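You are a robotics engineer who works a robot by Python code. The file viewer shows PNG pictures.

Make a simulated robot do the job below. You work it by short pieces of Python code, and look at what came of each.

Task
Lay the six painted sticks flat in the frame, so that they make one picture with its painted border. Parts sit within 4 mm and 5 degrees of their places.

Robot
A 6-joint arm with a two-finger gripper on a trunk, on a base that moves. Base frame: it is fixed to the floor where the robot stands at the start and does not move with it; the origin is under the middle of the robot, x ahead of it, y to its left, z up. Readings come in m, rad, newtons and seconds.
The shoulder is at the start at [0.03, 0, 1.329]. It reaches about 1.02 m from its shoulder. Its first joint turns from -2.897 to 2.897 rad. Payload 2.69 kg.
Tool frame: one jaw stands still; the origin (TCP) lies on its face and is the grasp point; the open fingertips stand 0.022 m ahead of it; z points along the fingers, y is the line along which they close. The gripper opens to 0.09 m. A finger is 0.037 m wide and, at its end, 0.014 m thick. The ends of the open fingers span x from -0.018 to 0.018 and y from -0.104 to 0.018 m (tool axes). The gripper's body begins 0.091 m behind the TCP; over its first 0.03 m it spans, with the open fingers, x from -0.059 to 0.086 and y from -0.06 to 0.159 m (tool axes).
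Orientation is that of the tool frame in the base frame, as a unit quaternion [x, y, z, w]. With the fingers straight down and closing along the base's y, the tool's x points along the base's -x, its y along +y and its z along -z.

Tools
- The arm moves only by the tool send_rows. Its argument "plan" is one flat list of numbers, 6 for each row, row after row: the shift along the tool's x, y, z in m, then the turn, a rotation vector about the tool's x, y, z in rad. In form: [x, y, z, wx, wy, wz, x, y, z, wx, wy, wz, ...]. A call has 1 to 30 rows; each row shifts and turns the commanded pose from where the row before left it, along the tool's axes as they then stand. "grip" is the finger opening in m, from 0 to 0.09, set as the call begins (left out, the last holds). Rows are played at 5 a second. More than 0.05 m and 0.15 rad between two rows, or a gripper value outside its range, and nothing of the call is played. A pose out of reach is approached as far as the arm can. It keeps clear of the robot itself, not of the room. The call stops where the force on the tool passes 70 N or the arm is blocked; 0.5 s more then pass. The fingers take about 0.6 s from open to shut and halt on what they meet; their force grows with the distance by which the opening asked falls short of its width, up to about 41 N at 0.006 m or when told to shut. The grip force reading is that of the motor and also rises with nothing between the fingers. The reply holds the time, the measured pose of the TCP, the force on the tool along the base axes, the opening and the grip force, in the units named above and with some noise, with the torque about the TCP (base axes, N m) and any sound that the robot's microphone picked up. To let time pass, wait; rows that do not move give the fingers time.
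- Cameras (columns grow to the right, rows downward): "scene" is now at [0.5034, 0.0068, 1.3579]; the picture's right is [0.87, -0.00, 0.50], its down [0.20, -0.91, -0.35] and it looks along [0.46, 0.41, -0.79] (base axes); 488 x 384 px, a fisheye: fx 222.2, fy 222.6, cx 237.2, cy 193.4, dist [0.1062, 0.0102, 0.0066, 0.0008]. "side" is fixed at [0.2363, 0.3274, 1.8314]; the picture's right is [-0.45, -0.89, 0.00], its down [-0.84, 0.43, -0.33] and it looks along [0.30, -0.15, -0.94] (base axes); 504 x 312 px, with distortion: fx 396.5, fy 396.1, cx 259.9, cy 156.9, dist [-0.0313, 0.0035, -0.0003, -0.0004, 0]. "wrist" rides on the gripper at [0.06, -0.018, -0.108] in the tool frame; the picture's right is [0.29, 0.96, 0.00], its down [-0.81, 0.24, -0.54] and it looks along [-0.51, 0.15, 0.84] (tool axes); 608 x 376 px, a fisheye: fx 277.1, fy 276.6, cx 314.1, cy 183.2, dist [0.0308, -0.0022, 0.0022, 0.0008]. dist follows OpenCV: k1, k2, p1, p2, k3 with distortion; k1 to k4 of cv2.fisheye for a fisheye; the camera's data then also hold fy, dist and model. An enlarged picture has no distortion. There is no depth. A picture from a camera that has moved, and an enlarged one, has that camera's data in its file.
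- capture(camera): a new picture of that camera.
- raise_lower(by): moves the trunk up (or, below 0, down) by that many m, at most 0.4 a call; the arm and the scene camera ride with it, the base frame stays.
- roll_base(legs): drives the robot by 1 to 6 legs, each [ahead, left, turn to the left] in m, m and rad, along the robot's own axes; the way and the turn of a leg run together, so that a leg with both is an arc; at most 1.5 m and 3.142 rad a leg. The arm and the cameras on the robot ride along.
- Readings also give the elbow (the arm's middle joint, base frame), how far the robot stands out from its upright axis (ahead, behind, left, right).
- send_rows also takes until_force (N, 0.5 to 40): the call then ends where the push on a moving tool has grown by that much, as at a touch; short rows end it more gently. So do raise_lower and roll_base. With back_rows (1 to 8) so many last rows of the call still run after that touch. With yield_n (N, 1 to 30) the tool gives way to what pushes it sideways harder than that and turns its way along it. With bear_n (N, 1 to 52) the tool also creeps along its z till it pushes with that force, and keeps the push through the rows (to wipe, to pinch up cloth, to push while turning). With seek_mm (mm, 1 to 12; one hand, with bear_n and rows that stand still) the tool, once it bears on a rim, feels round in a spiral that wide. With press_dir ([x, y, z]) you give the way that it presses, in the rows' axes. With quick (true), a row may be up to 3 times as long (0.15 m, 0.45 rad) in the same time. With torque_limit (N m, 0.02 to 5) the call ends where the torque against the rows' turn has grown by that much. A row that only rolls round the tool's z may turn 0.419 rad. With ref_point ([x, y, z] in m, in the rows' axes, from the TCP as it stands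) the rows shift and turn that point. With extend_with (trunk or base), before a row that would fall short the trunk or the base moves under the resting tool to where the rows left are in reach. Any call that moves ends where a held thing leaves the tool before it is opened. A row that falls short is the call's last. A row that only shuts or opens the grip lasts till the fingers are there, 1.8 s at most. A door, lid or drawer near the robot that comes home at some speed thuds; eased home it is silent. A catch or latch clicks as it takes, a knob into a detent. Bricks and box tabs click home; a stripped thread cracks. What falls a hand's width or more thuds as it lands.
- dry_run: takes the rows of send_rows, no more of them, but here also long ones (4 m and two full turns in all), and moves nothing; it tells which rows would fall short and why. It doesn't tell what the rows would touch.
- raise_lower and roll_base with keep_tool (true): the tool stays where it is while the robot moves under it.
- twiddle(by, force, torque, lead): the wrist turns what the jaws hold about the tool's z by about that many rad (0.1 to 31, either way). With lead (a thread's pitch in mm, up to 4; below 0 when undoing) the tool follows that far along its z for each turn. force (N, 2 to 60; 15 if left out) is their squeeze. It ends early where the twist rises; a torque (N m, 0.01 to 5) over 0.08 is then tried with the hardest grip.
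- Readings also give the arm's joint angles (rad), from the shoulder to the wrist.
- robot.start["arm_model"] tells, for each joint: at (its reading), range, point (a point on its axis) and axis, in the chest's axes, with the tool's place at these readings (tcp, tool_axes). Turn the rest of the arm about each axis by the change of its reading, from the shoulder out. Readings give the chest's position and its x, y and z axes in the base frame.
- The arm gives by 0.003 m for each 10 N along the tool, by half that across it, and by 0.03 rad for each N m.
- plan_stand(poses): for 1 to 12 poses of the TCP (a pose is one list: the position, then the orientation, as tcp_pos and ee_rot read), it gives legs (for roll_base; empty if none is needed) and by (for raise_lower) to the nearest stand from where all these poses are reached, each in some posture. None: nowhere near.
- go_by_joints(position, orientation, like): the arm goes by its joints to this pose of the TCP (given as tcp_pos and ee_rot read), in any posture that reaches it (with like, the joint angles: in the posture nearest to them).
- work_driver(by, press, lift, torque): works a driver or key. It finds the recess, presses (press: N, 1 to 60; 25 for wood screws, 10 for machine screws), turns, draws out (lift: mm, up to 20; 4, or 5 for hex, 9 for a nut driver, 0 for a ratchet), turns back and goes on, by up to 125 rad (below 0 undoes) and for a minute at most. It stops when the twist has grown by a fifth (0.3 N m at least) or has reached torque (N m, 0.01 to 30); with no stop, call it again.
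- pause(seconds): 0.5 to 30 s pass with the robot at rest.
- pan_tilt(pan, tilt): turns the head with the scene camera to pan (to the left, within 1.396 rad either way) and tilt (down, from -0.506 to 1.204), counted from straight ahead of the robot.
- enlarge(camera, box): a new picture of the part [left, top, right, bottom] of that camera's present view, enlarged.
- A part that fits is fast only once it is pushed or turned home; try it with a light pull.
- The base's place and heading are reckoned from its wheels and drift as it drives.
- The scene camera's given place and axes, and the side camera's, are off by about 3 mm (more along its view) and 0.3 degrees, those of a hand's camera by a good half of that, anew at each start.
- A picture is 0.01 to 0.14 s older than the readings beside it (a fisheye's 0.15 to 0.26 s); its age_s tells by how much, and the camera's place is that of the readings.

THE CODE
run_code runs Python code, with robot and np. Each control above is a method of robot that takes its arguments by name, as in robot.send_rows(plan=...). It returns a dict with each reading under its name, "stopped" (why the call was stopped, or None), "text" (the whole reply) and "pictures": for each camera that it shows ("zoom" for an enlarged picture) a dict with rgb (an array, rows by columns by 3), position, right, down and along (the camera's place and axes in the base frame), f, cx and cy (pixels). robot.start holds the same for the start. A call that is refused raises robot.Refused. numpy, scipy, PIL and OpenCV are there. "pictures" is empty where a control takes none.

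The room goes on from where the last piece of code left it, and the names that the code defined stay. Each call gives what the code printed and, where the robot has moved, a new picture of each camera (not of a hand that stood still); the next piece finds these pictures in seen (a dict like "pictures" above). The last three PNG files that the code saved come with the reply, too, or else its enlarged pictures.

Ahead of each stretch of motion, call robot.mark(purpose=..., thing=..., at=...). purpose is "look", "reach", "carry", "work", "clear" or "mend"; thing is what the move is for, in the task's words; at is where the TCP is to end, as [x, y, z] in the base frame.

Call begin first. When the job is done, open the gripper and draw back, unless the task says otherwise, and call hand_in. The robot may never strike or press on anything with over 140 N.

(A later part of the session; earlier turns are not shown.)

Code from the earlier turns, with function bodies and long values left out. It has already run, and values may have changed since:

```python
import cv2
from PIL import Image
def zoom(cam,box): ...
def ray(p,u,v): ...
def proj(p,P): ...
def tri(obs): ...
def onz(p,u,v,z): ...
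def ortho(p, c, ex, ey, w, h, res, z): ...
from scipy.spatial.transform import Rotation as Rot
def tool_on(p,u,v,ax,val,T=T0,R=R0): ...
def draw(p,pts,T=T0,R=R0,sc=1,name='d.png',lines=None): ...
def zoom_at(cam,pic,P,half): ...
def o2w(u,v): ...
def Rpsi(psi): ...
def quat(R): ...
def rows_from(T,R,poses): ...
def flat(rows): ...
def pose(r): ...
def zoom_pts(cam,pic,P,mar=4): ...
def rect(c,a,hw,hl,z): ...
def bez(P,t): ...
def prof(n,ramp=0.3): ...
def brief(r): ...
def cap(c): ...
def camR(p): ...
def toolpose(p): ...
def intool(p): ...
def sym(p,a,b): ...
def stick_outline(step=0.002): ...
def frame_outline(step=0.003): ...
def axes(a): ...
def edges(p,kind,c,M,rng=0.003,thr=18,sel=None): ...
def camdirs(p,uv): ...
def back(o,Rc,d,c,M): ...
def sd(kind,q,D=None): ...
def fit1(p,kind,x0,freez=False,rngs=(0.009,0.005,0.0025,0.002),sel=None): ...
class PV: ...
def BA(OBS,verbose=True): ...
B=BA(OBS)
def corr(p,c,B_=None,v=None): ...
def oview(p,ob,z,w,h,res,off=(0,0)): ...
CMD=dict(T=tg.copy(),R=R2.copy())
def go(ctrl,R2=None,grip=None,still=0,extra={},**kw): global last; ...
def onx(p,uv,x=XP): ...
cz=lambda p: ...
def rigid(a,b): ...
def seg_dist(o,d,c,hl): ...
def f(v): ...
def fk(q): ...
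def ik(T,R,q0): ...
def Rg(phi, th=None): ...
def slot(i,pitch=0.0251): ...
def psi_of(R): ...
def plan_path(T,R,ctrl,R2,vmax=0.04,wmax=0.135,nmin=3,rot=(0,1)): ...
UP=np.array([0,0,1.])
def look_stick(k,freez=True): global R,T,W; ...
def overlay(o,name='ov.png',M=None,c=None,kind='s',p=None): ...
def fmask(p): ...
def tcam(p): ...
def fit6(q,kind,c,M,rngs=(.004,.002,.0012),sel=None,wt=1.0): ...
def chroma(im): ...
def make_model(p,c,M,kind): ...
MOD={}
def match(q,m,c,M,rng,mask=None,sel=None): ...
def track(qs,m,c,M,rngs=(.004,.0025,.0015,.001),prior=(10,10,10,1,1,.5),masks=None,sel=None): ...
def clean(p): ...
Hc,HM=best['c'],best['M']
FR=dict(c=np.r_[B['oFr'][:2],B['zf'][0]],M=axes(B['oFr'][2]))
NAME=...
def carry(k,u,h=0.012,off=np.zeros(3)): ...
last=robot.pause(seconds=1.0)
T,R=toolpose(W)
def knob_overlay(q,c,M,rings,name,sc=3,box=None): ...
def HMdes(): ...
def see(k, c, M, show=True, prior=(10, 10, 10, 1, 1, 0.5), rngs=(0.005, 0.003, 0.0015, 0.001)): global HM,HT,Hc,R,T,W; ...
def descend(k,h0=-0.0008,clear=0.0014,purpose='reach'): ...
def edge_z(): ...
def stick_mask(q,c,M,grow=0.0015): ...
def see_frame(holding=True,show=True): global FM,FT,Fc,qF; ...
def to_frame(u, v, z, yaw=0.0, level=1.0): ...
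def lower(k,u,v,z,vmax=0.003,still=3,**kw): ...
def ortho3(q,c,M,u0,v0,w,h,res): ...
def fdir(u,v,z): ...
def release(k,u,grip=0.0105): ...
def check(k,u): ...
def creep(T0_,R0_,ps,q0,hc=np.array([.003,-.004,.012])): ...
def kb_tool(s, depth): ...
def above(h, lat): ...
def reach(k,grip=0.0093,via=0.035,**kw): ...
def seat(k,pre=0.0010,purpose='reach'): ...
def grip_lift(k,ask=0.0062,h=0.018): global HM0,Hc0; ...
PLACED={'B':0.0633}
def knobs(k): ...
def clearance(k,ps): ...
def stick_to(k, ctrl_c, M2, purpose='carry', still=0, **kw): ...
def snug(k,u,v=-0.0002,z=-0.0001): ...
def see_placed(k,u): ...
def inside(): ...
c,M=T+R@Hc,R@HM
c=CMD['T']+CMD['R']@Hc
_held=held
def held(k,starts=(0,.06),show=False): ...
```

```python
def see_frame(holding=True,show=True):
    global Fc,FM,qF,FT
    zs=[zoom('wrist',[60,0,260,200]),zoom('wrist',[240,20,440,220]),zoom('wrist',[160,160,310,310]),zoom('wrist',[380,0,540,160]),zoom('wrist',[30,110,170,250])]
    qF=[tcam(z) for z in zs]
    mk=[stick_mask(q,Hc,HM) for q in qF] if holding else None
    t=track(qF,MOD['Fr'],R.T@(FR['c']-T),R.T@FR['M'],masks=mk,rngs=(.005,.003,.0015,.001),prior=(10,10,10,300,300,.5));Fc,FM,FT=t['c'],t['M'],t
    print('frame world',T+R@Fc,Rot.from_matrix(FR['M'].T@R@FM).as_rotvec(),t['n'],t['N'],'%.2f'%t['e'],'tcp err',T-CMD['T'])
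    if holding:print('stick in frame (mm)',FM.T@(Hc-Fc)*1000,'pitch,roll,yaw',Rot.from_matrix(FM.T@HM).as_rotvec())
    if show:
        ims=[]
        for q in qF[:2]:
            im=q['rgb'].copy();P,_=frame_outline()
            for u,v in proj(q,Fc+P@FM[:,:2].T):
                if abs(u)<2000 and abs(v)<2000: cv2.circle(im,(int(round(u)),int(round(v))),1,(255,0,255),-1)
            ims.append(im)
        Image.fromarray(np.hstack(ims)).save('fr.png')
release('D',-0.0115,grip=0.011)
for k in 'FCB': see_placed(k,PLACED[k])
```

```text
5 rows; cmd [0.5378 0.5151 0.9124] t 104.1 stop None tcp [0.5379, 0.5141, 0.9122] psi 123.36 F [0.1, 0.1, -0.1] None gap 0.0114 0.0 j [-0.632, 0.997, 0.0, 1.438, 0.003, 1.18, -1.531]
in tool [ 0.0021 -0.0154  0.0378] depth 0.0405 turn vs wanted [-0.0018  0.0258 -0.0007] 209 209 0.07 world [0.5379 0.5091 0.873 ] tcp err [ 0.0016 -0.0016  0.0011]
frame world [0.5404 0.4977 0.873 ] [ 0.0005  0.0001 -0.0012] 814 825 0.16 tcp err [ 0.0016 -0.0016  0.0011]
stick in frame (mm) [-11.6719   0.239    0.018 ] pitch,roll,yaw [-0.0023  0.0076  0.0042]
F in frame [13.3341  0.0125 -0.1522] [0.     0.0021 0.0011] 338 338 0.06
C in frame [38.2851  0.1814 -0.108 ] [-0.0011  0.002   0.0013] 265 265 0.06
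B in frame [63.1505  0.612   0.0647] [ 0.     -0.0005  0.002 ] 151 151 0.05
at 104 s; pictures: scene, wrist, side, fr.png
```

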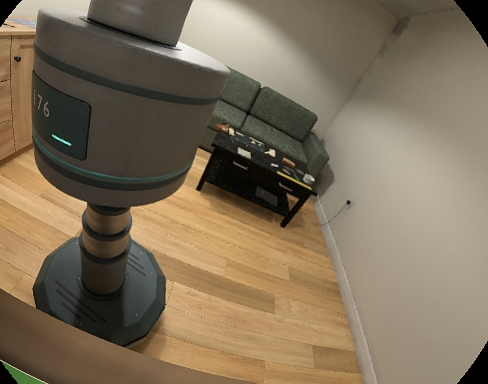

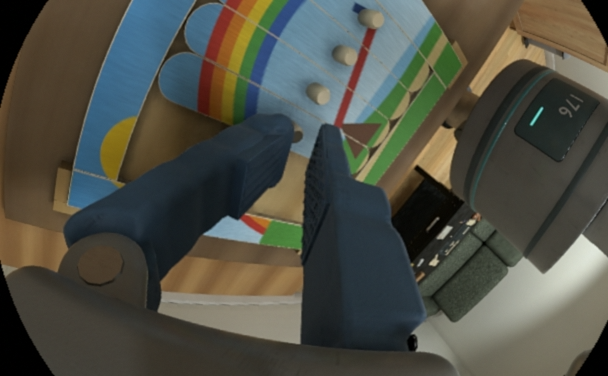

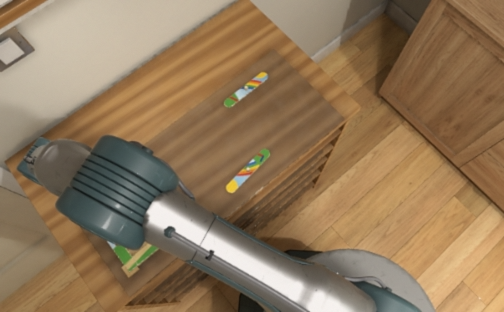

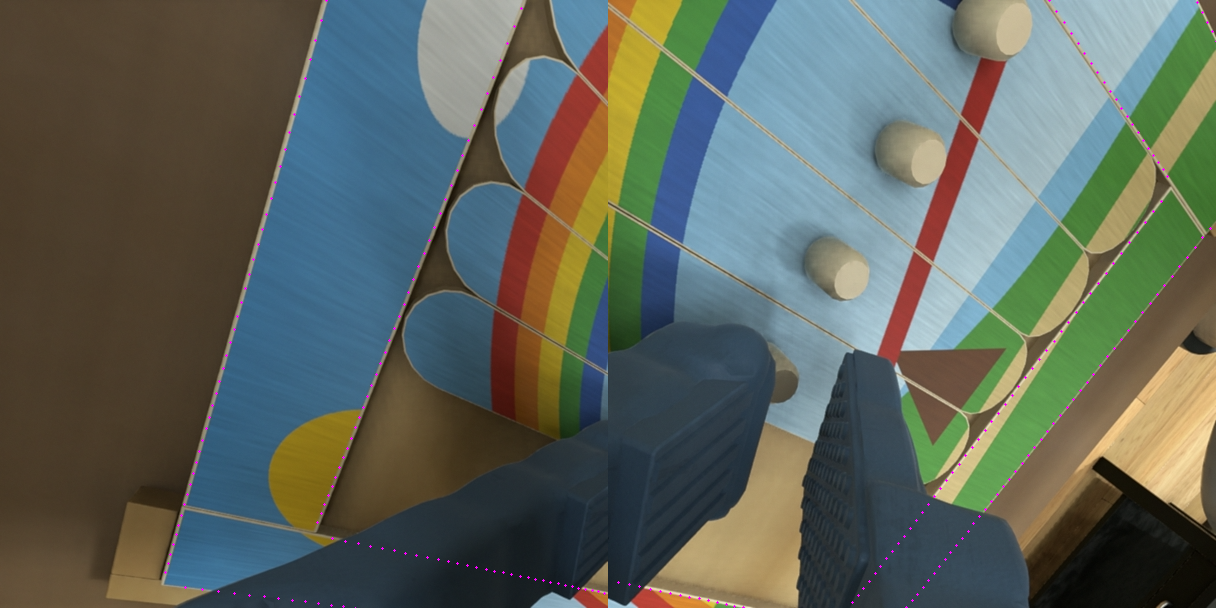

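```python
PLACED['D']=-0.0117
reach('E',vmax=0.04)
if HT['n']>150 and np.linalg.norm(Hc-above(0.016,0.002))<0.005 and 0.0086<last['finger_gap']<0.0106: seat('E',pre=0.0016)
```

```text
21 rows; cmd [0.7329 0.1156 0.9027] t 109.0 stop None tcp [0.7338, 0.1128, 0.9017] psi 34.48 F [0.4, 0.3, 0.2] [-0.05, -0.08, -0.1] gap 0.0098 0.0 j [0.253, 1.164, 0.0, 1.096, 0.323, 1.264, -1.012]
in tool [ 0.0016 -0.0129  0.0358] depth 0.0377 turn vs wanted [0.0045 0.0055 0.0047] 213 213 0.08 world [0.7294 0.1173 0.8644] tcp err [ 0.0007 -0.0016 -0.0006]
wanted [ 0.0035 -0.0156  0.0349]
9 rows; cmd [0.7316 0.1208 0.8855] t 110.9 stop None tcp [0.7311, 0.1182, 0.8875] psi 34.51 F [1.5, -0.8, 2.5] [0.49, -0.91, 2.99] gap 0.0096 0.0 j [0.244, 1.18, 0.0, 1.103, 0.326, 1.237, -1.014]
in tool [ 0.004  -0.0101  0.0209] depth 0.0232 turn vs wanted [ 0.0026 -0.      0.0041] 205 205 0.08 world [0.7276 0.117  0.8646] tcp err [-0.0003 -0.0021  0.0023]
wanted [ 0.0035 -0.0101  0.0198] (array([ 0.004 , -0.0011,  0.0142]), np.float64(27.140943589365012))
at 111 s; pictures: scene, wrist, side, zg.png
```

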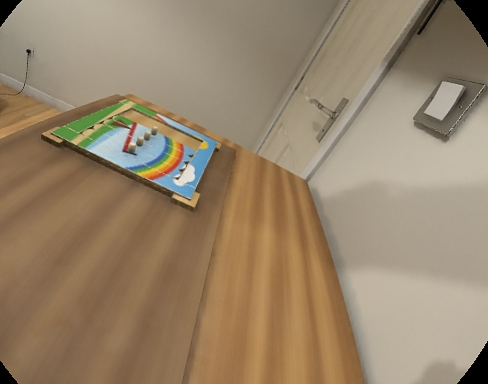

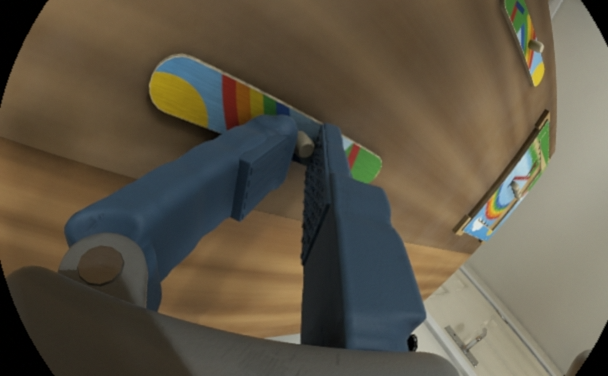

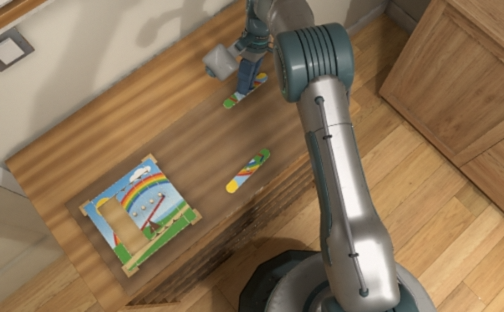

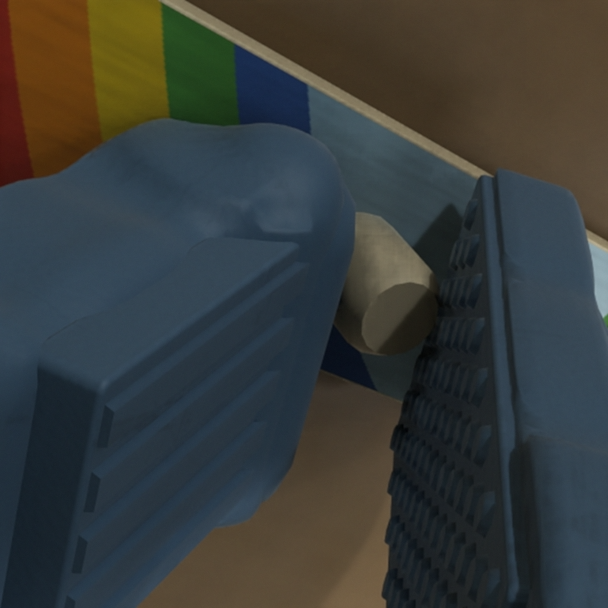

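```python
c,M=T+R@Hc,R@HM
tg=CMD['T']-UP*0.0014
robot.mark(purpose='reach',thing=NAME['E'],at=tg.tolist())
go([tg],nmin=1,still=1)
go([CMD['T']],nmin=1,grip=0.0076,still=3)
see('E',c,M,show=False);print(edge_z())
```

```text
2 rows; cmd [0.7316 0.1208 0.8841] t 111.4 stop None tcp [0.7313, 0.1179, 0.887] psi 34.46 F [-0.3, -2.1, 7.6] None gap 0.0091 0.1 j [0.244, 1.183, 0.0, 1.098, 0.325, 1.239, -1.014]
4 rows; cmd [0.7316 0.1208 0.8841] t 112.6 stop None tcp [0.7316, 0.1185, 0.8852] psi 34.51 F [1.0, -1.1, 7.4] [0.3, -1.57, 7.35] gap 0.0075 21.6 j [0.244, 1.187, 0.0, 1.096, 0.325, 1.241, -1.012]
in tool [ 0.0041 -0.0089  0.0201] depth 0.0219 turn vs wanted [0.0026 0.0037 0.0034] 193 193 0.08 world [0.7286 0.117  0.8647] tcp err [ 0.0011 -0.0026  0.0025]
(array([0.0041, 0.0001, 0.0135]), np.float64(27.210943392016553))
at 113 s; pictures: scene, wrist, side, 379_zoom.png, 380_zoom.png
```

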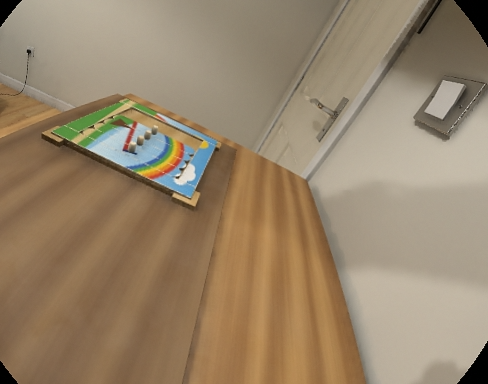

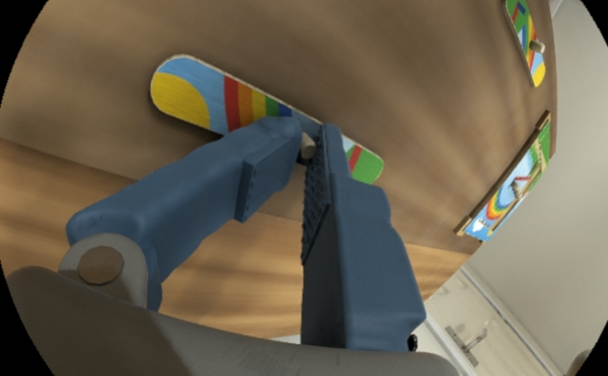

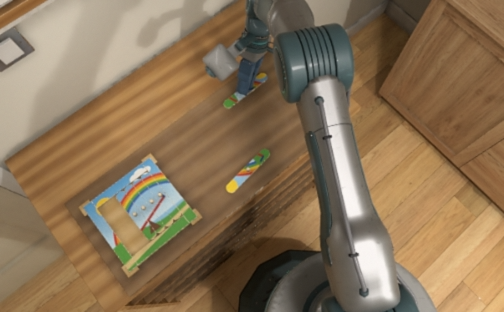

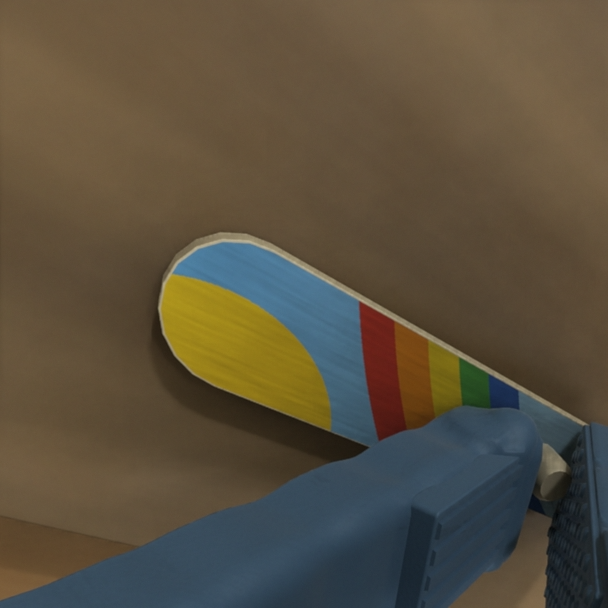

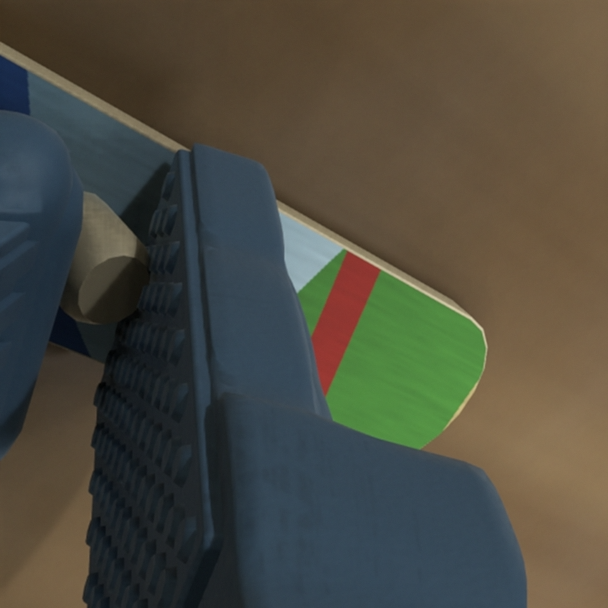

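```python
Hc0,HM0=Hc.copy(),HM.copy()
c=CMD['T']+CMD['R']@Hc
stick_to('E',[c+UP*0.035,c+UP*0.032+[-.03,.04,0],[0.605,0.32,0.889]],axes(np.radians(-12)),vmax=0.016,wmax=0.08,rot=(0.07,1))
if edge_z()[1]<32:
    e=FR['c']+fdir(-0.0393,-0.0009,0.009)
    stick_to('E',[[0.585,0.365,0.896],e+fdir(0.05,0,0.024),e+fdir(-0.004,0,0.028),e],FR['M'],vmax=0.016,wmax=0.07,rot=(0,.65),still=3)
    see_frame();see_placed('D',PLACED['D'])
```

```text
22 {'A': np.float64(87.0), 'D': np.float64(158.8), 'F': np.float64(134.5), 'C': np.float64(110.3), 'B': np.float64(86.4)}
22 rows; cmd [0.6057 0.3242 0.9109] t 118.2 stop None tcp [0.6072, 0.322, 0.9123] psi 97.70 F [-0.1, -0.7, 0.0] None gap 0.0075 21.2 j [-0.223, 0.962, 0.0, 1.527, 0.045, 1.122, -1.513]
held [ 0.0041 -0.0089  0.02  ] turn since grip [ 0.0018  0.0017 -0.0004] 181 181 0.08 mean res -0.01 normal [-0.0049 -0.0052  1.    ]
(array([0.0041, 0.0001, 0.0134]), np.float64(27.339100593641867)) depth 0.0218
21 {'A': np.float64(106.8), 'D': np.float64(7.4), 'F': np.float64(11.9), 'C': np.float64(13.1), 'B': np.float64(11.5)}
24 rows; cmd [0.5283 0.5399 0.9008] t 123.0 stop None tcp [0.529, 0.5388, 0.9015] psi 123.35 F [-0.1, 1.0, 0.3] [-0.18, -0.04, -0.17] gap 0.0075 21.5 j [-0.667, 1.03, 0.0, 1.405, 0.037, 1.176, -1.511]
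held [ 0.0041 -0.0089  0.02  ] turn since grip [ 0.002  -0.0033 -0.0007] 181 181 0.08 mean res -0.01 normal [-0.0058  0.0013  1.    ]
(array([0.0041, 0.0001, 0.0134]), np.float64(27.256249532308207)) depth 0.0219
frame world [0.5394 0.4966 0.8706] [ 0.0025  0.0015 -0.0011] 698 706 0.17 tcp err [ 0.0005 -0.0017  0.0007]
stick in frame (mm) [-38.7302  -0.0497   8.9492] pitch,roll,yaw [ 0.0028 -0.0042  0.0006]
D in frame [-11.7036   0.3149   0.0999] [0.0001 0.0003 0.0039] 309 309 0.08
at 123 s; pictures: scene, wrist, side, fr.png
```

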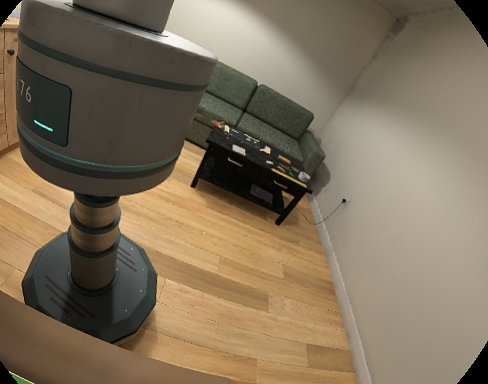

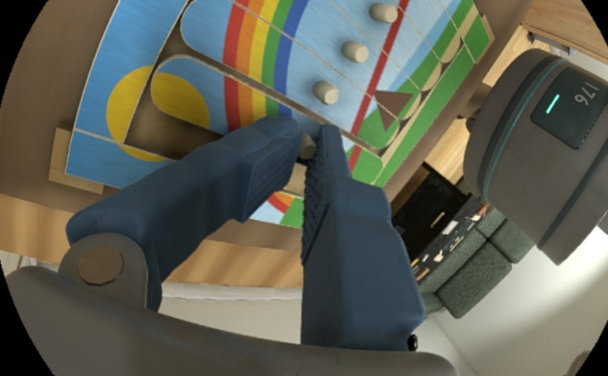

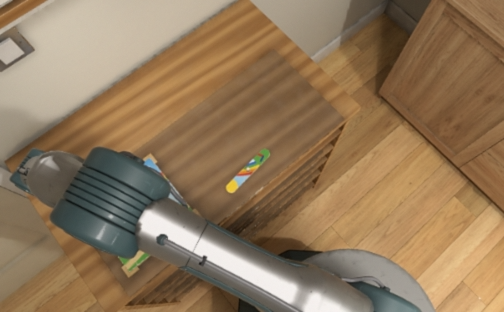

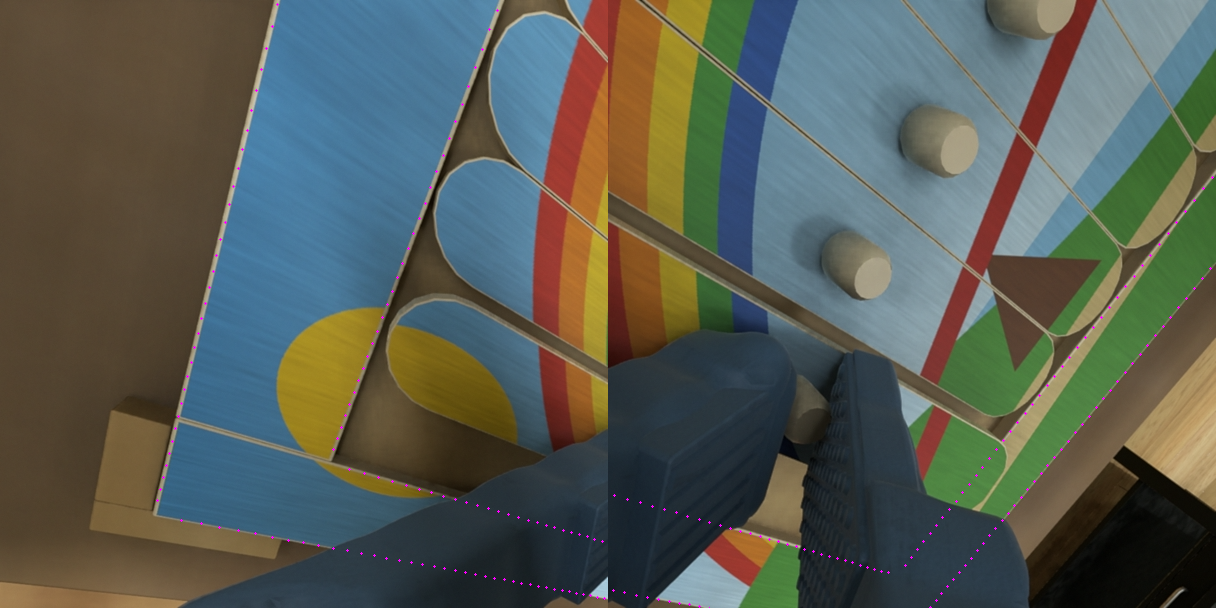

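```python
lower('E',-0.0384,-0.0004,0.0022,still=2,level=0.5,yaw=0.001)
if inside():
    tg,R2=to_frame(-0.0358,0.0,-0.0005,yaw=0.001,level=0.0)
    robot.mark(purpose='carry',thing=NAME['E'],at=tg.tolist())
    go([tg],R2,nmin=3,still=2);held('E');see_frame()
```

```text
5 rows; cmd [0.5281 0.5395 0.8941] t 124.1 stop None tcp [0.5279, 0.5392, 0.8952] psi 123.35 F [0.0, -0.1, -0.8] [0.18, 0.08, 0.0] gap 0.0075 21.1 j [-0.667, 1.037, 0.0, 1.408, 0.037, 1.164, -1.511]
held [ 0.0041 -0.0089  0.02  ] turn since grip [ 0.0027 -0.0019 -0.0007] 181 181 0.08 mean res -0.01 normal [-0.0063  0.0006  1.    ]
(array([0.0041, 0.0001, 0.0134]), np.float64(27.31759924808182))
frame world [0.5401 0.4975 0.871 ] [ 0.0015  0.0005 -0.0005] 700 708 0.17 tcp err [ 0.0006 -0.0015  0.0019]
stick in frame (mm) [-37.6946  -1.176    3.094 ] pitch,roll,yaw [ 0.0045 -0.0026  0.0005]
at 124 s; pictures: scene, wrist, side, fr.png
```

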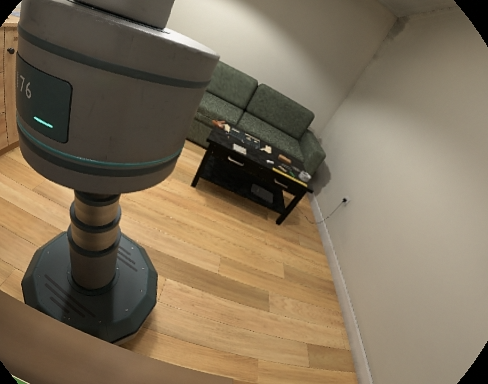

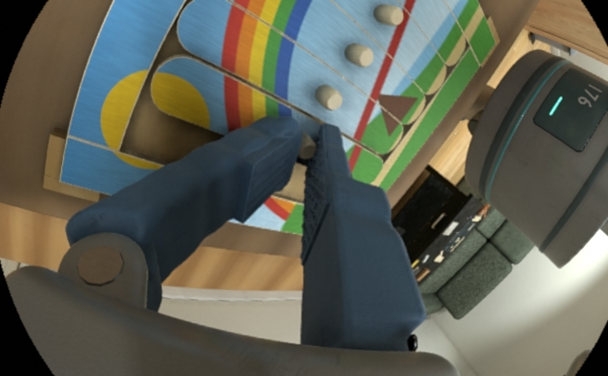

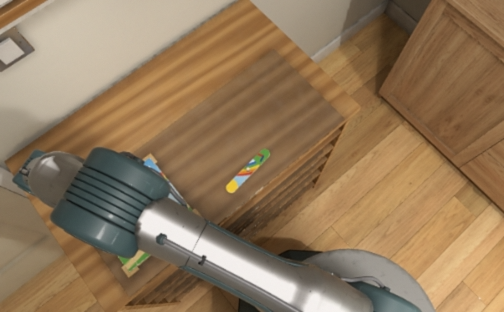

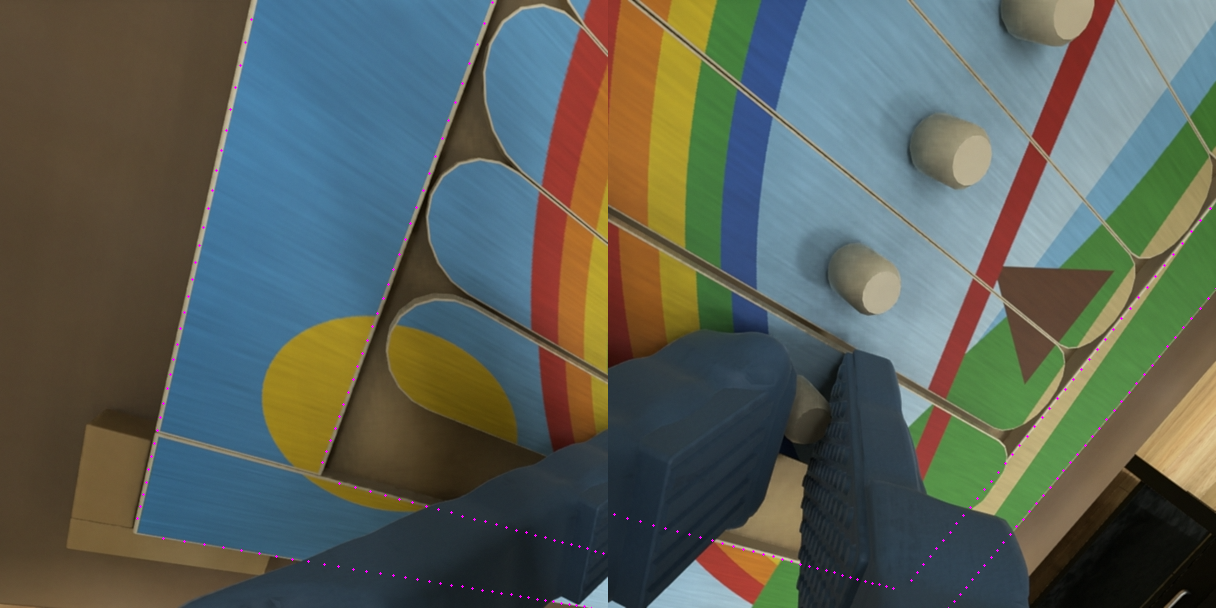

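```python
P=lambda u,v,z:to_frame(u,v,z,yaw=0.001,level=0.5)
tg,R2=P(-0.0358,0.0001,-0.0005)
robot.mark(purpose='carry',thing=NAME['E'],at=tg.tolist())
go([P(-0.0379,0.0003,0.003)[0],P(-0.0383,0.0001,0.0002)[0],tg],R2,nmin=6,still=2);held('E');see_frame()
for k in 'DF': see_placed(k,PLACED[k])
```

```text
8 rows; cmd [0.5298 0.5379 0.8905] t 125.8 stop None tcp [0.5294, 0.5374, 0.8915] psi 123.49 F [0.0, 1.0, 2.1] [-0.58, 0.72, 1.63] gap 0.0075 21.1 j [-0.663, 1.047, 0.0, 1.398, 0.035, 1.166, -1.515]
held [ 0.0041 -0.0089  0.0201] turn since grip [-0.0033  0.0004 -0.001 ] 183 183 0.08 mean res -0.01 normal [0.0017 0.0003 1.    ]
frame world [0.5399 0.4974 0.8703] [0.0008 0.0004 0.0002] 686 694 0.17 tcp err [ 0.001  -0.0006  0.0015]
stick in frame (mm) [-36.5996   0.85    -0.1703] pitch,roll,yaw [-0.0025 -0.0002  0.0003]
D in frame [-11.587    0.2416  -0.1055] [-0.0022  0.      0.0023] 312 312 0.07
F in frame [13.3366  0.0422 -0.0809] [ 0.0013 -0.0005  0.0018] 257 257 0.07
at 126 s; pictures: scene, wrist, side, fr.png
```

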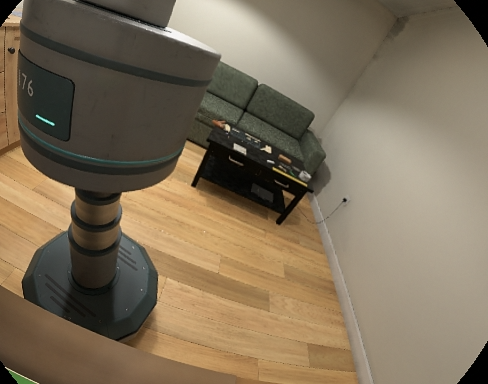

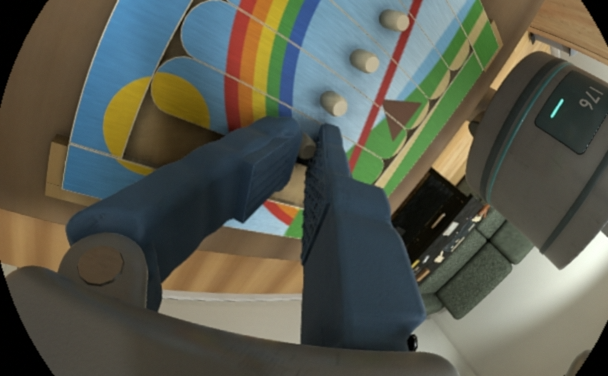

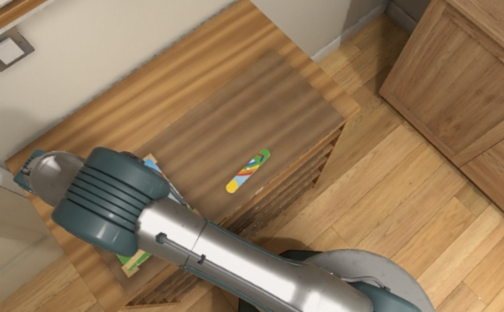

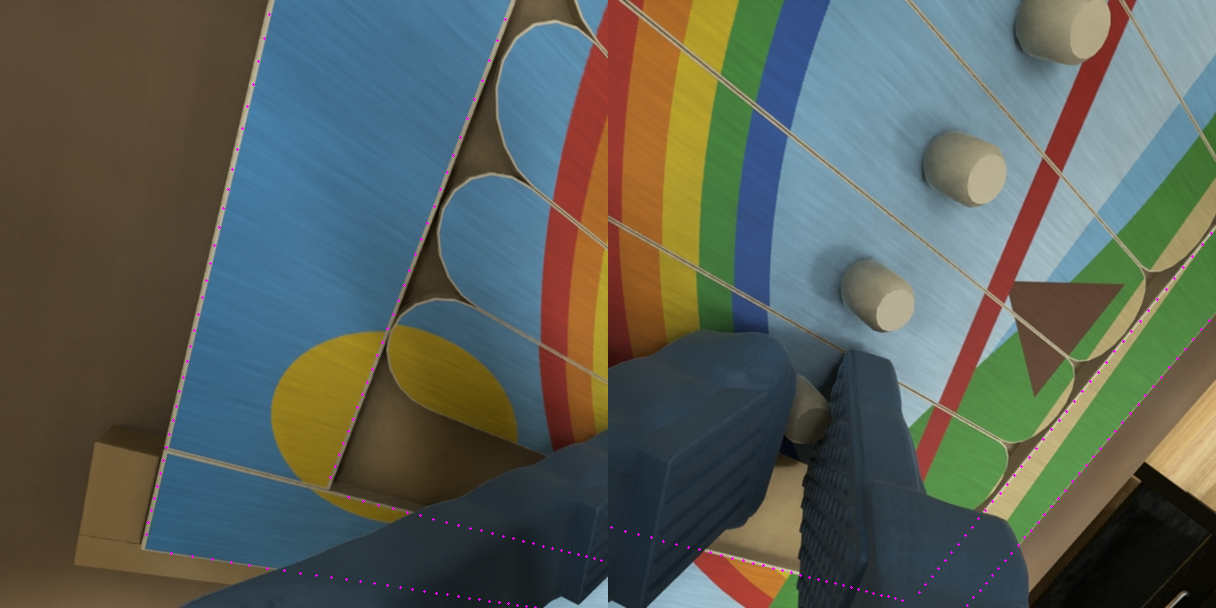

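```python
release('E',-0.0366,grip=0.011)
for k in 'DF': see_placed(k,PLACED[k])
PLACED['E']=(FM.T@(Hc-Fc))[0]
ob=B['oA'];R2=axes(ob[2])@HMdes().T;q=np.array(last['joint angles'])
tg=np.r_[ob[:2],B['zs'][0]]-R2@above(0.0,0.0)
rows,ps=plan_path(CMD['T'],CMD['R'],[CMD['T']+UP*.035,tg+UP*.05,tg],R2,vmax=0.035,wmax=0.14,rot=(.02,.93))
for T_,R_ in ps:q,e=ik(T_,R_,q);print(q.round(2),'%.4f'%e)
print(robot.dry_run(plan=flat(rows))['text'])
```

```text
5 rows; cmd [0.5331 0.5401 0.9105] t 126.9 stop None tcp [0.533, 0.5399, 0.9111] psi 123.73 F [0.7, -0.2, 0.3] None gap 0.0106 0.1 j [-0.661, 1.021, 0.0, 1.389, 0.038, 1.203, -1.52]
in tool [ 0.0041 -0.0138  0.0371] depth 0.0393 turn vs wanted [0.0028 0.0009 0.002 ] 227 227 0.08 world [0.5329 0.5341 0.8723] tcp err [ 0.0015 -0.      0.0012]
frame world [0.5408 0.4985 0.8726] [ 0.0004 -0.     -0.001 ] 742 750 0.18 tcp err [ 0.0015 -0.      0.0012]
stick in frame (mm) [-36.5074   0.8268  -0.2584] pitch,roll,yaw [-0.0012  0.0015  0.0003]
D in frame [-11.5226   0.1991  -0.2068] [-0.0034 -0.0007  0.0018] 320 320 0.07
F in frame [13.3664  0.0355 -0.1316] [0.0007 0.0016 0.0016] 262 262 0.06
[-0.66  1.03  0.    1.37  0.04  1.22 -1.52] 0.0000
[-0.66  1.02  0.    1.38  0.03  1.22 -1.52] 0.0000
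[-0.66  1.    0.    1.42 -0.    1.21 -1.57] 0.0000
[-0.65  0.97  0.    1.47 -0.05  1.18 -1.65] 0.0000
[-0.64  0.93  0.    1.55 -0.12  1.14 -1.73] 0.0000
[-0.64  0.89  0.    1.63 -0.19  1.08 -1.82] 0.0000
[-0.62  0.85  0.    1.71 -0.27  1.01 -1.9 ] 0.0000
[-0.61  0.82  0.    1.8  -0.36  0.94 -1.97] 0.0000
[-0.59  0.78  0.    1.89 -0.46  0.86 -2.02] 0.0000
[-0.57  0.75  0.    1.97 -0.57  0.78 -2.07] 0.0000
[-0.54  0.73  0.    2.06 -0.7   0.7  -2.09] 0.0000
[-0.51  0.7   0.    2.14 -0.87  0.62 -2.08] 0.0000
[-0.46  0.69  0.    2.22 -1.08  0.54 -2.03] 0.0000
[-0.41  0.68  0.    2.3  -1.34  0.48 -1.94] 0.0000
[-0.35  0.68  0.    2.36 -1.65  0.45 -1.8 ] 0.0000
[-0.3   0.69  0.    2.39 -1.88  0.45 -1.69] 0.0000
[-0.27  0.72  0.    2.39 -1.95  0.46 -1.63] 0.0000
[-0.26  0.73  0.    2.39 -1.99  0.46 -1.6 ] 0.0000
[-0.26  0.74  0.    2.39 -1.99  0.47 -1.6 ] 0.0000
every row is in reach
at 127 s; pictures: scene, wrist, side, fr.png
```

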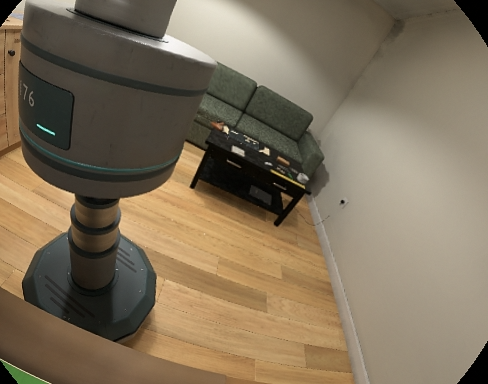

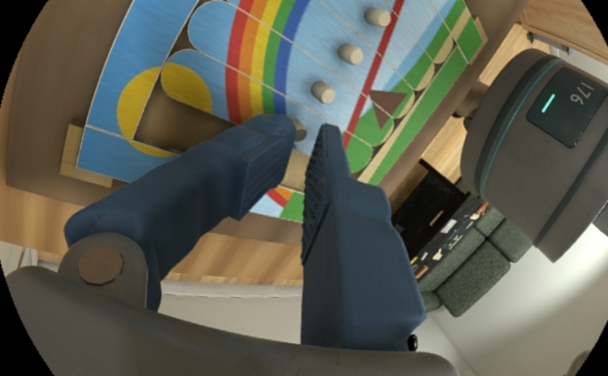

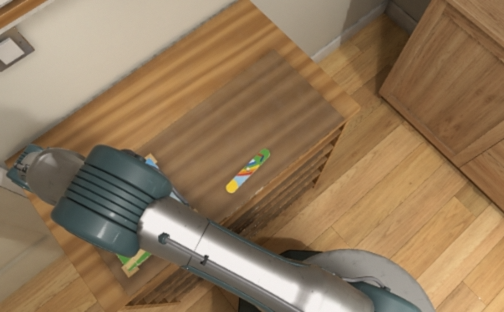

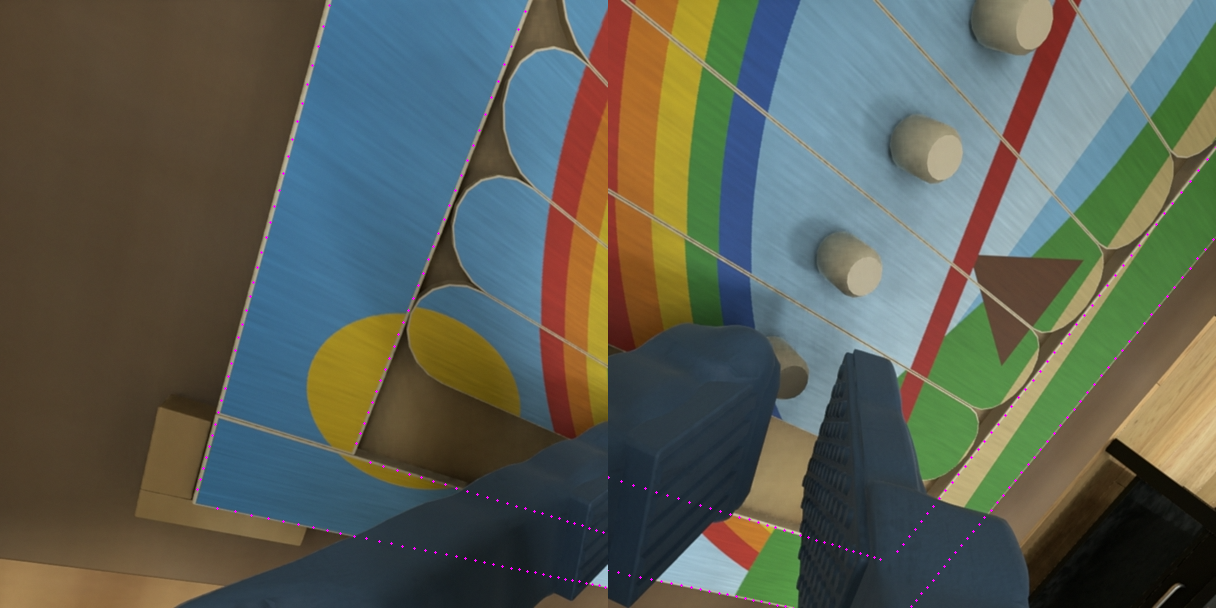

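```python
reach('A',vmax=0.03,wmax=0.125,rot=(0.0,0.88))
if HT['n']>150 and np.linalg.norm(Hc-above(0.016,0.002))<0.005 and 0.0086<last['finger_gap']<0.0106: seat('A',pre=0.002)
```

```text
25 rows; cmd [0.5145 0.211  0.9027] t 132.0 stop None tcp [0.5165, 0.21, 0.904] psi 220.68 F [-0.4, -0.2, 0.8] [0.18, 0.03, 0.36] gap 0.0094 0.0 j [-0.265, 0.684, 0.0, 2.412, -1.941, 0.45, -1.656]
in tool [ 0.0021 -0.0169  0.0348] depth 0.0387 turn vs wanted [-0.0032  0.0001 -0.0073] 204 205 0.07 world [0.5176 0.2112 0.8629] tcp err [ 0.0011 -0.0009 -0.0011]
wanted [ 0.0035 -0.0156  0.0349]
9 rows; cmd [0.514  0.2094 0.8842] t 133.9 stop None tcp [0.5134, 0.2081, 0.8861] psi 220.55 F [-1.0, 1.0, 9.6] [-1.04, 1.27, 9.36] gap 0.0089 0.0 j [-0.26, 0.733, 0.0, 2.403, -2.026, 0.463, -1.566]
in tool [ 0.0043 -0.0092  0.0203] depth 0.0223 turn vs wanted [-0.0071 -0.0017 -0.0069] 183 184 0.07 world [0.5183 0.2109 0.8638] tcp err [ 0.0003 -0.0007  0.0018]
wanted [ 0.0035 -0.0101  0.0198] (array([ 0.0044, -0.0003,  0.0136]), np.float64(26.583815901395667))
at 134 s; pictures: scene, wrist, side, zg.png
```

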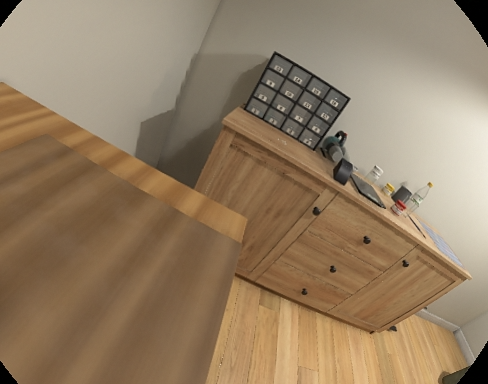

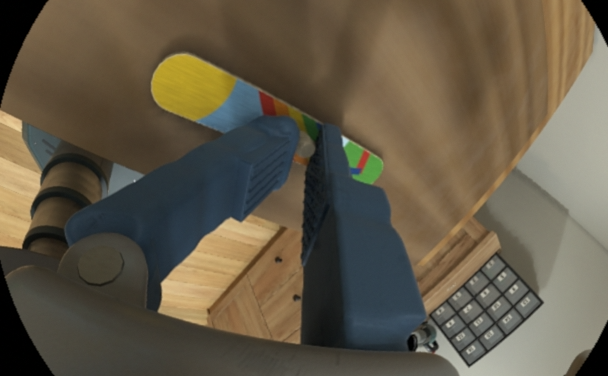

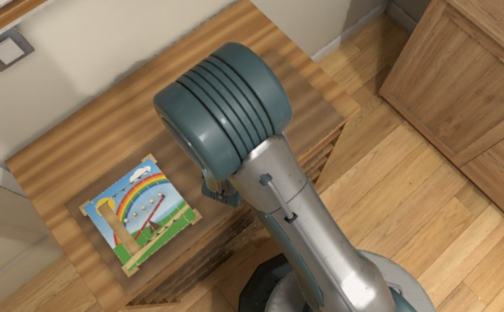

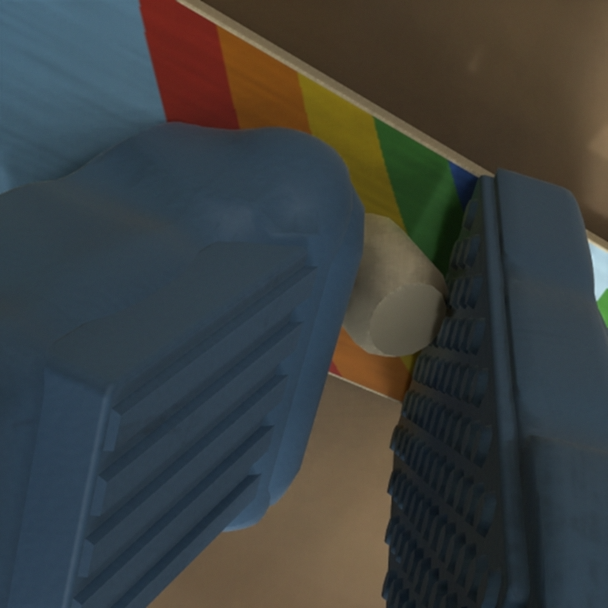

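```python
c,M=T+R@Hc,R@HM
go([CMD['T']],nmin=1,grip=0.0076,still=3)
see('A',c,M,show=False);print(edge_z())
assert last['finger_force']>10 and -Hc@HM[:,2]<0.0224
Hc0,HM0=Hc.copy(),HM.copy()
c=CMD['T']+CMD['R']@Hc
stick_to('A',[c+UP*0.035,c+UP*0.032+[.01,.03,0],[0.55,0.33,0.890]],axes(np.radians(52)),vmax=0.012,wmax=0.07,rot=(0.12,1))
if edge_z()[1]<32:
    e=FR['c']+fdir(-0.0631,-0.0009,0.0065)
    stick_to('A',[[0.557,0.375,0.898],e+fdir(0.06,0,0.026),e+fdir(-0.004,0,0.034),e],FR['M'],vmax=0.016,wmax=0.075,rot=(0,.7),still=3)
    see_frame();see_placed('E',PLACED['E'])
```

```text
4 rows; cmd [0.514  0.2094 0.8842] t 135.1 stop None tcp [0.5131, 0.2086, 0.885] psi 220.40 F [-1.6, 2.0, 8.5] [-2.18, 1.55, 8.6] gap 0.0076 24.1 j [-0.265, 0.738, 0.0, 2.403, -2.026, 0.473, -1.56]
in tool [ 0.0044 -0.0088  0.0198] depth 0.0217 turn vs wanted [ 0.0004 -0.0011 -0.0067] 182 183 0.07 world [0.5179 0.2105 0.8637] tcp err [-0.0003 -0.001   0.0011]
(array([0.0043, 0.0002, 0.0132]), np.float64(27.000267875952435))
23 {'E': np.float64(146.9), 'D': np.float64(122.3), 'F': np.float64(97.7), 'C': np.float64(73.1), 'B': np.float64(48.8)}
23 rows; cmd [0.5462 0.3324 0.9117] t 140.1 stop None tcp [0.5459, 0.3321, 0.9117] psi 162.32 F [-0.2, 0.2, 0.0] None gap 0.0076 23.9 j [-0.463, 0.82, 0.0, 1.876, -0.449, 0.838, -2.002]
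held [ 0.0044 -0.0088  0.0197] turn since grip [ 0.0019  0.0005 -0.0005] 165 165 0.08 mean res -0.01 normal [-0.0015 -0.0059  1.    ]
(array([0.0044, 0.0002, 0.0131]), np.float64(27.11143012446757)) depth 0.0216
21 {'E': np.float64(6.8), 'D': np.float64(11.9), 'F': np.float64(14.4), 'C': np.float64(13.0), 'B': np.float64(11.5)}
24 rows; cmd [0.5224 0.5632 0.8981] t 145.0 stop None tcp [0.5227, 0.5615, 0.899] psi 124.26 F [-0.8, 0.1, 0.4] [-0.24, 0.12, 0.0] gap 0.0076 23.7 j [-0.7, 1.052, 0.0, 1.36, 0.054, 1.197, -1.499]
held [ 0.0044 -0.0088  0.0198] turn since grip [ 0.0015 -0.0044 -0.0013] 165 165 0.09 mean res -0.01 normal [-0.0006  0.0047  1.    ]
(array([0.0044, 0.0002, 0.0132]), np.float64(26.993251987971817)) depth 0.0217
frame world [0.5394 0.4971 0.871 ] [ 0.0027  0.0008 -0.0012] 571 579 0.17 tcp err [ 0.0003 -0.0016  0.0011]
stick in frame (mm) [-62.095   -0.5115   6.4972] pitch,roll,yaw [-0.0033 -0.0055  0.0005]
E in frame [-36.6205   0.8635  -0.3532] [-0.0027 -0.003   0.0008] 335 335 0.06
at 145 s; pictures: scene, wrist, side, fr.png
```

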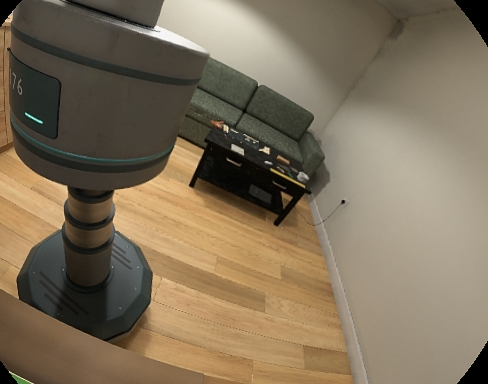

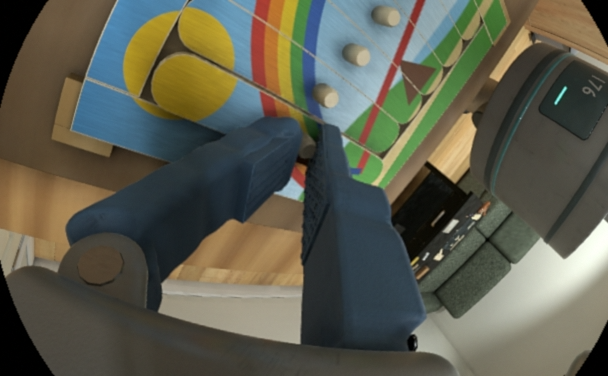

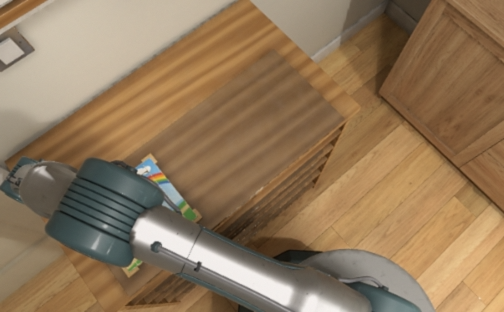

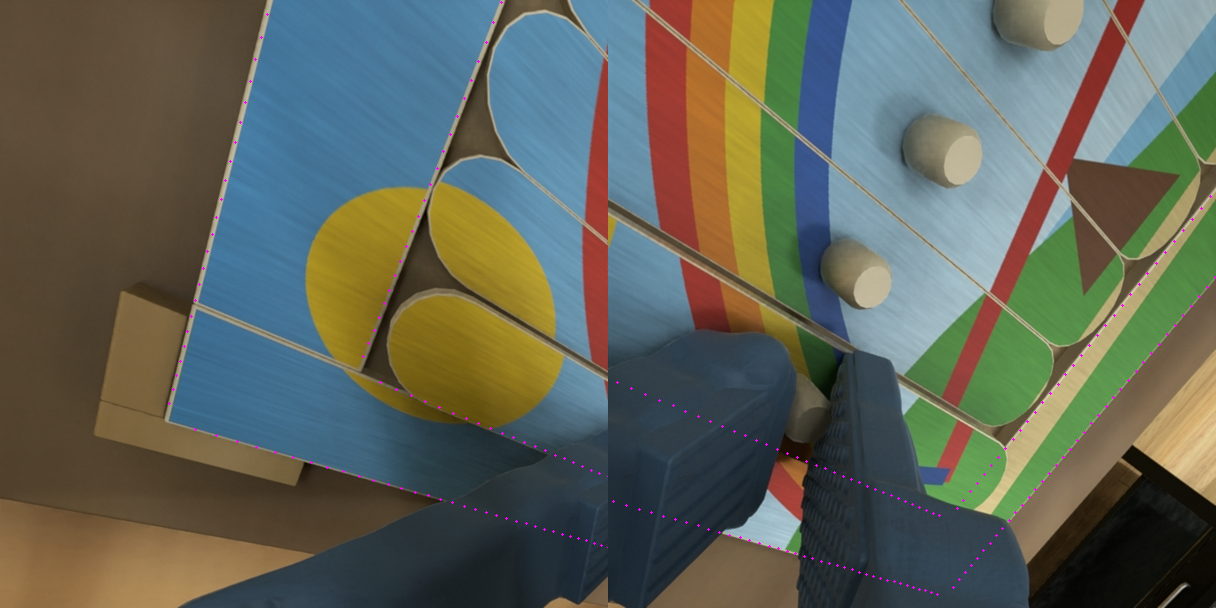

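```python
lower('A',-0.0625,-0.0001,0.0018,still=2,level=0.0,yaw=0.0005,vmax=0.002)
if inside():
    p=FM.T@(Hc-Fc)
    tg=CMD['T']+fdir((-0.0624-p[0])*.5,(-0.0002-p[1])*.5,-0.0002-p[2])
    robot.mark(purpose='carry',thing=NAME['A'],at=tg.tolist())
    go([tg],nmin=2,still=2);held('A');see_frame()
```

```text
6 rows; cmd [0.5227 0.5637 0.8934] t 146.3 stop None tcp [0.5235, 0.5627, 0.8933] psi 124.26 F [-0.6, 0.7, -0.5] [-0.36, -0.19, -0.36] gap 0.0076 23.8 j [-0.7, 1.065, 0.0, 1.349, 0.054, 1.197, -1.499]
held [ 0.0044 -0.0088  0.0198] turn since grip [ 0.0015 -0.0002 -0.0014] 165 165 0.08 mean res -0.01 normal [ 0.0013 -0.0009  1.    ]
(array([0.0044, 0.0002, 0.0131]), np.float64(27.074716138911217))
frame world [0.5397 0.4974 0.8712] [ 0.0028  0.0027 -0.0021] 553 561 0.17 tcp err [ 0.0015 -0.0008  0.0017]
stick in frame (mm) [-62.8387   0.8009   2.1036] pitch,roll,yaw [-0.0038 -0.0015  0.0004]
4 rows; cmd [0.5223 0.5633 0.8911] t 147.2 stop None tcp [0.5228, 0.5617, 0.8924] psi 124.26 F [-0.3, 0.6, -0.3] [-0.42, 0.34, -0.2] gap 0.0076 23.5 j [-0.7, 1.066, 0.0, 1.353, 0.054, 1.192, -1.499]
held [ 0.0044 -0.0088  0.0197] turn since grip [ 0.0023  0.0014 -0.0014] 165 165 0.08 mean res -0.01 normal [ 0.001  -0.0011  1.    ]
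frame world [0.5392 0.4972 0.8705] [ 0.0013  0.0008 -0.0021] 556 564 0.17 tcp err [ 0.0012 -0.0014  0.0013]
stick in frame (mm) [-62.1034   0.4564   0.1931] pitch,roll,yaw [-0.002   0.0005  0.0002]
at 147 s; pictures: scene, wrist, side, fr.png
```

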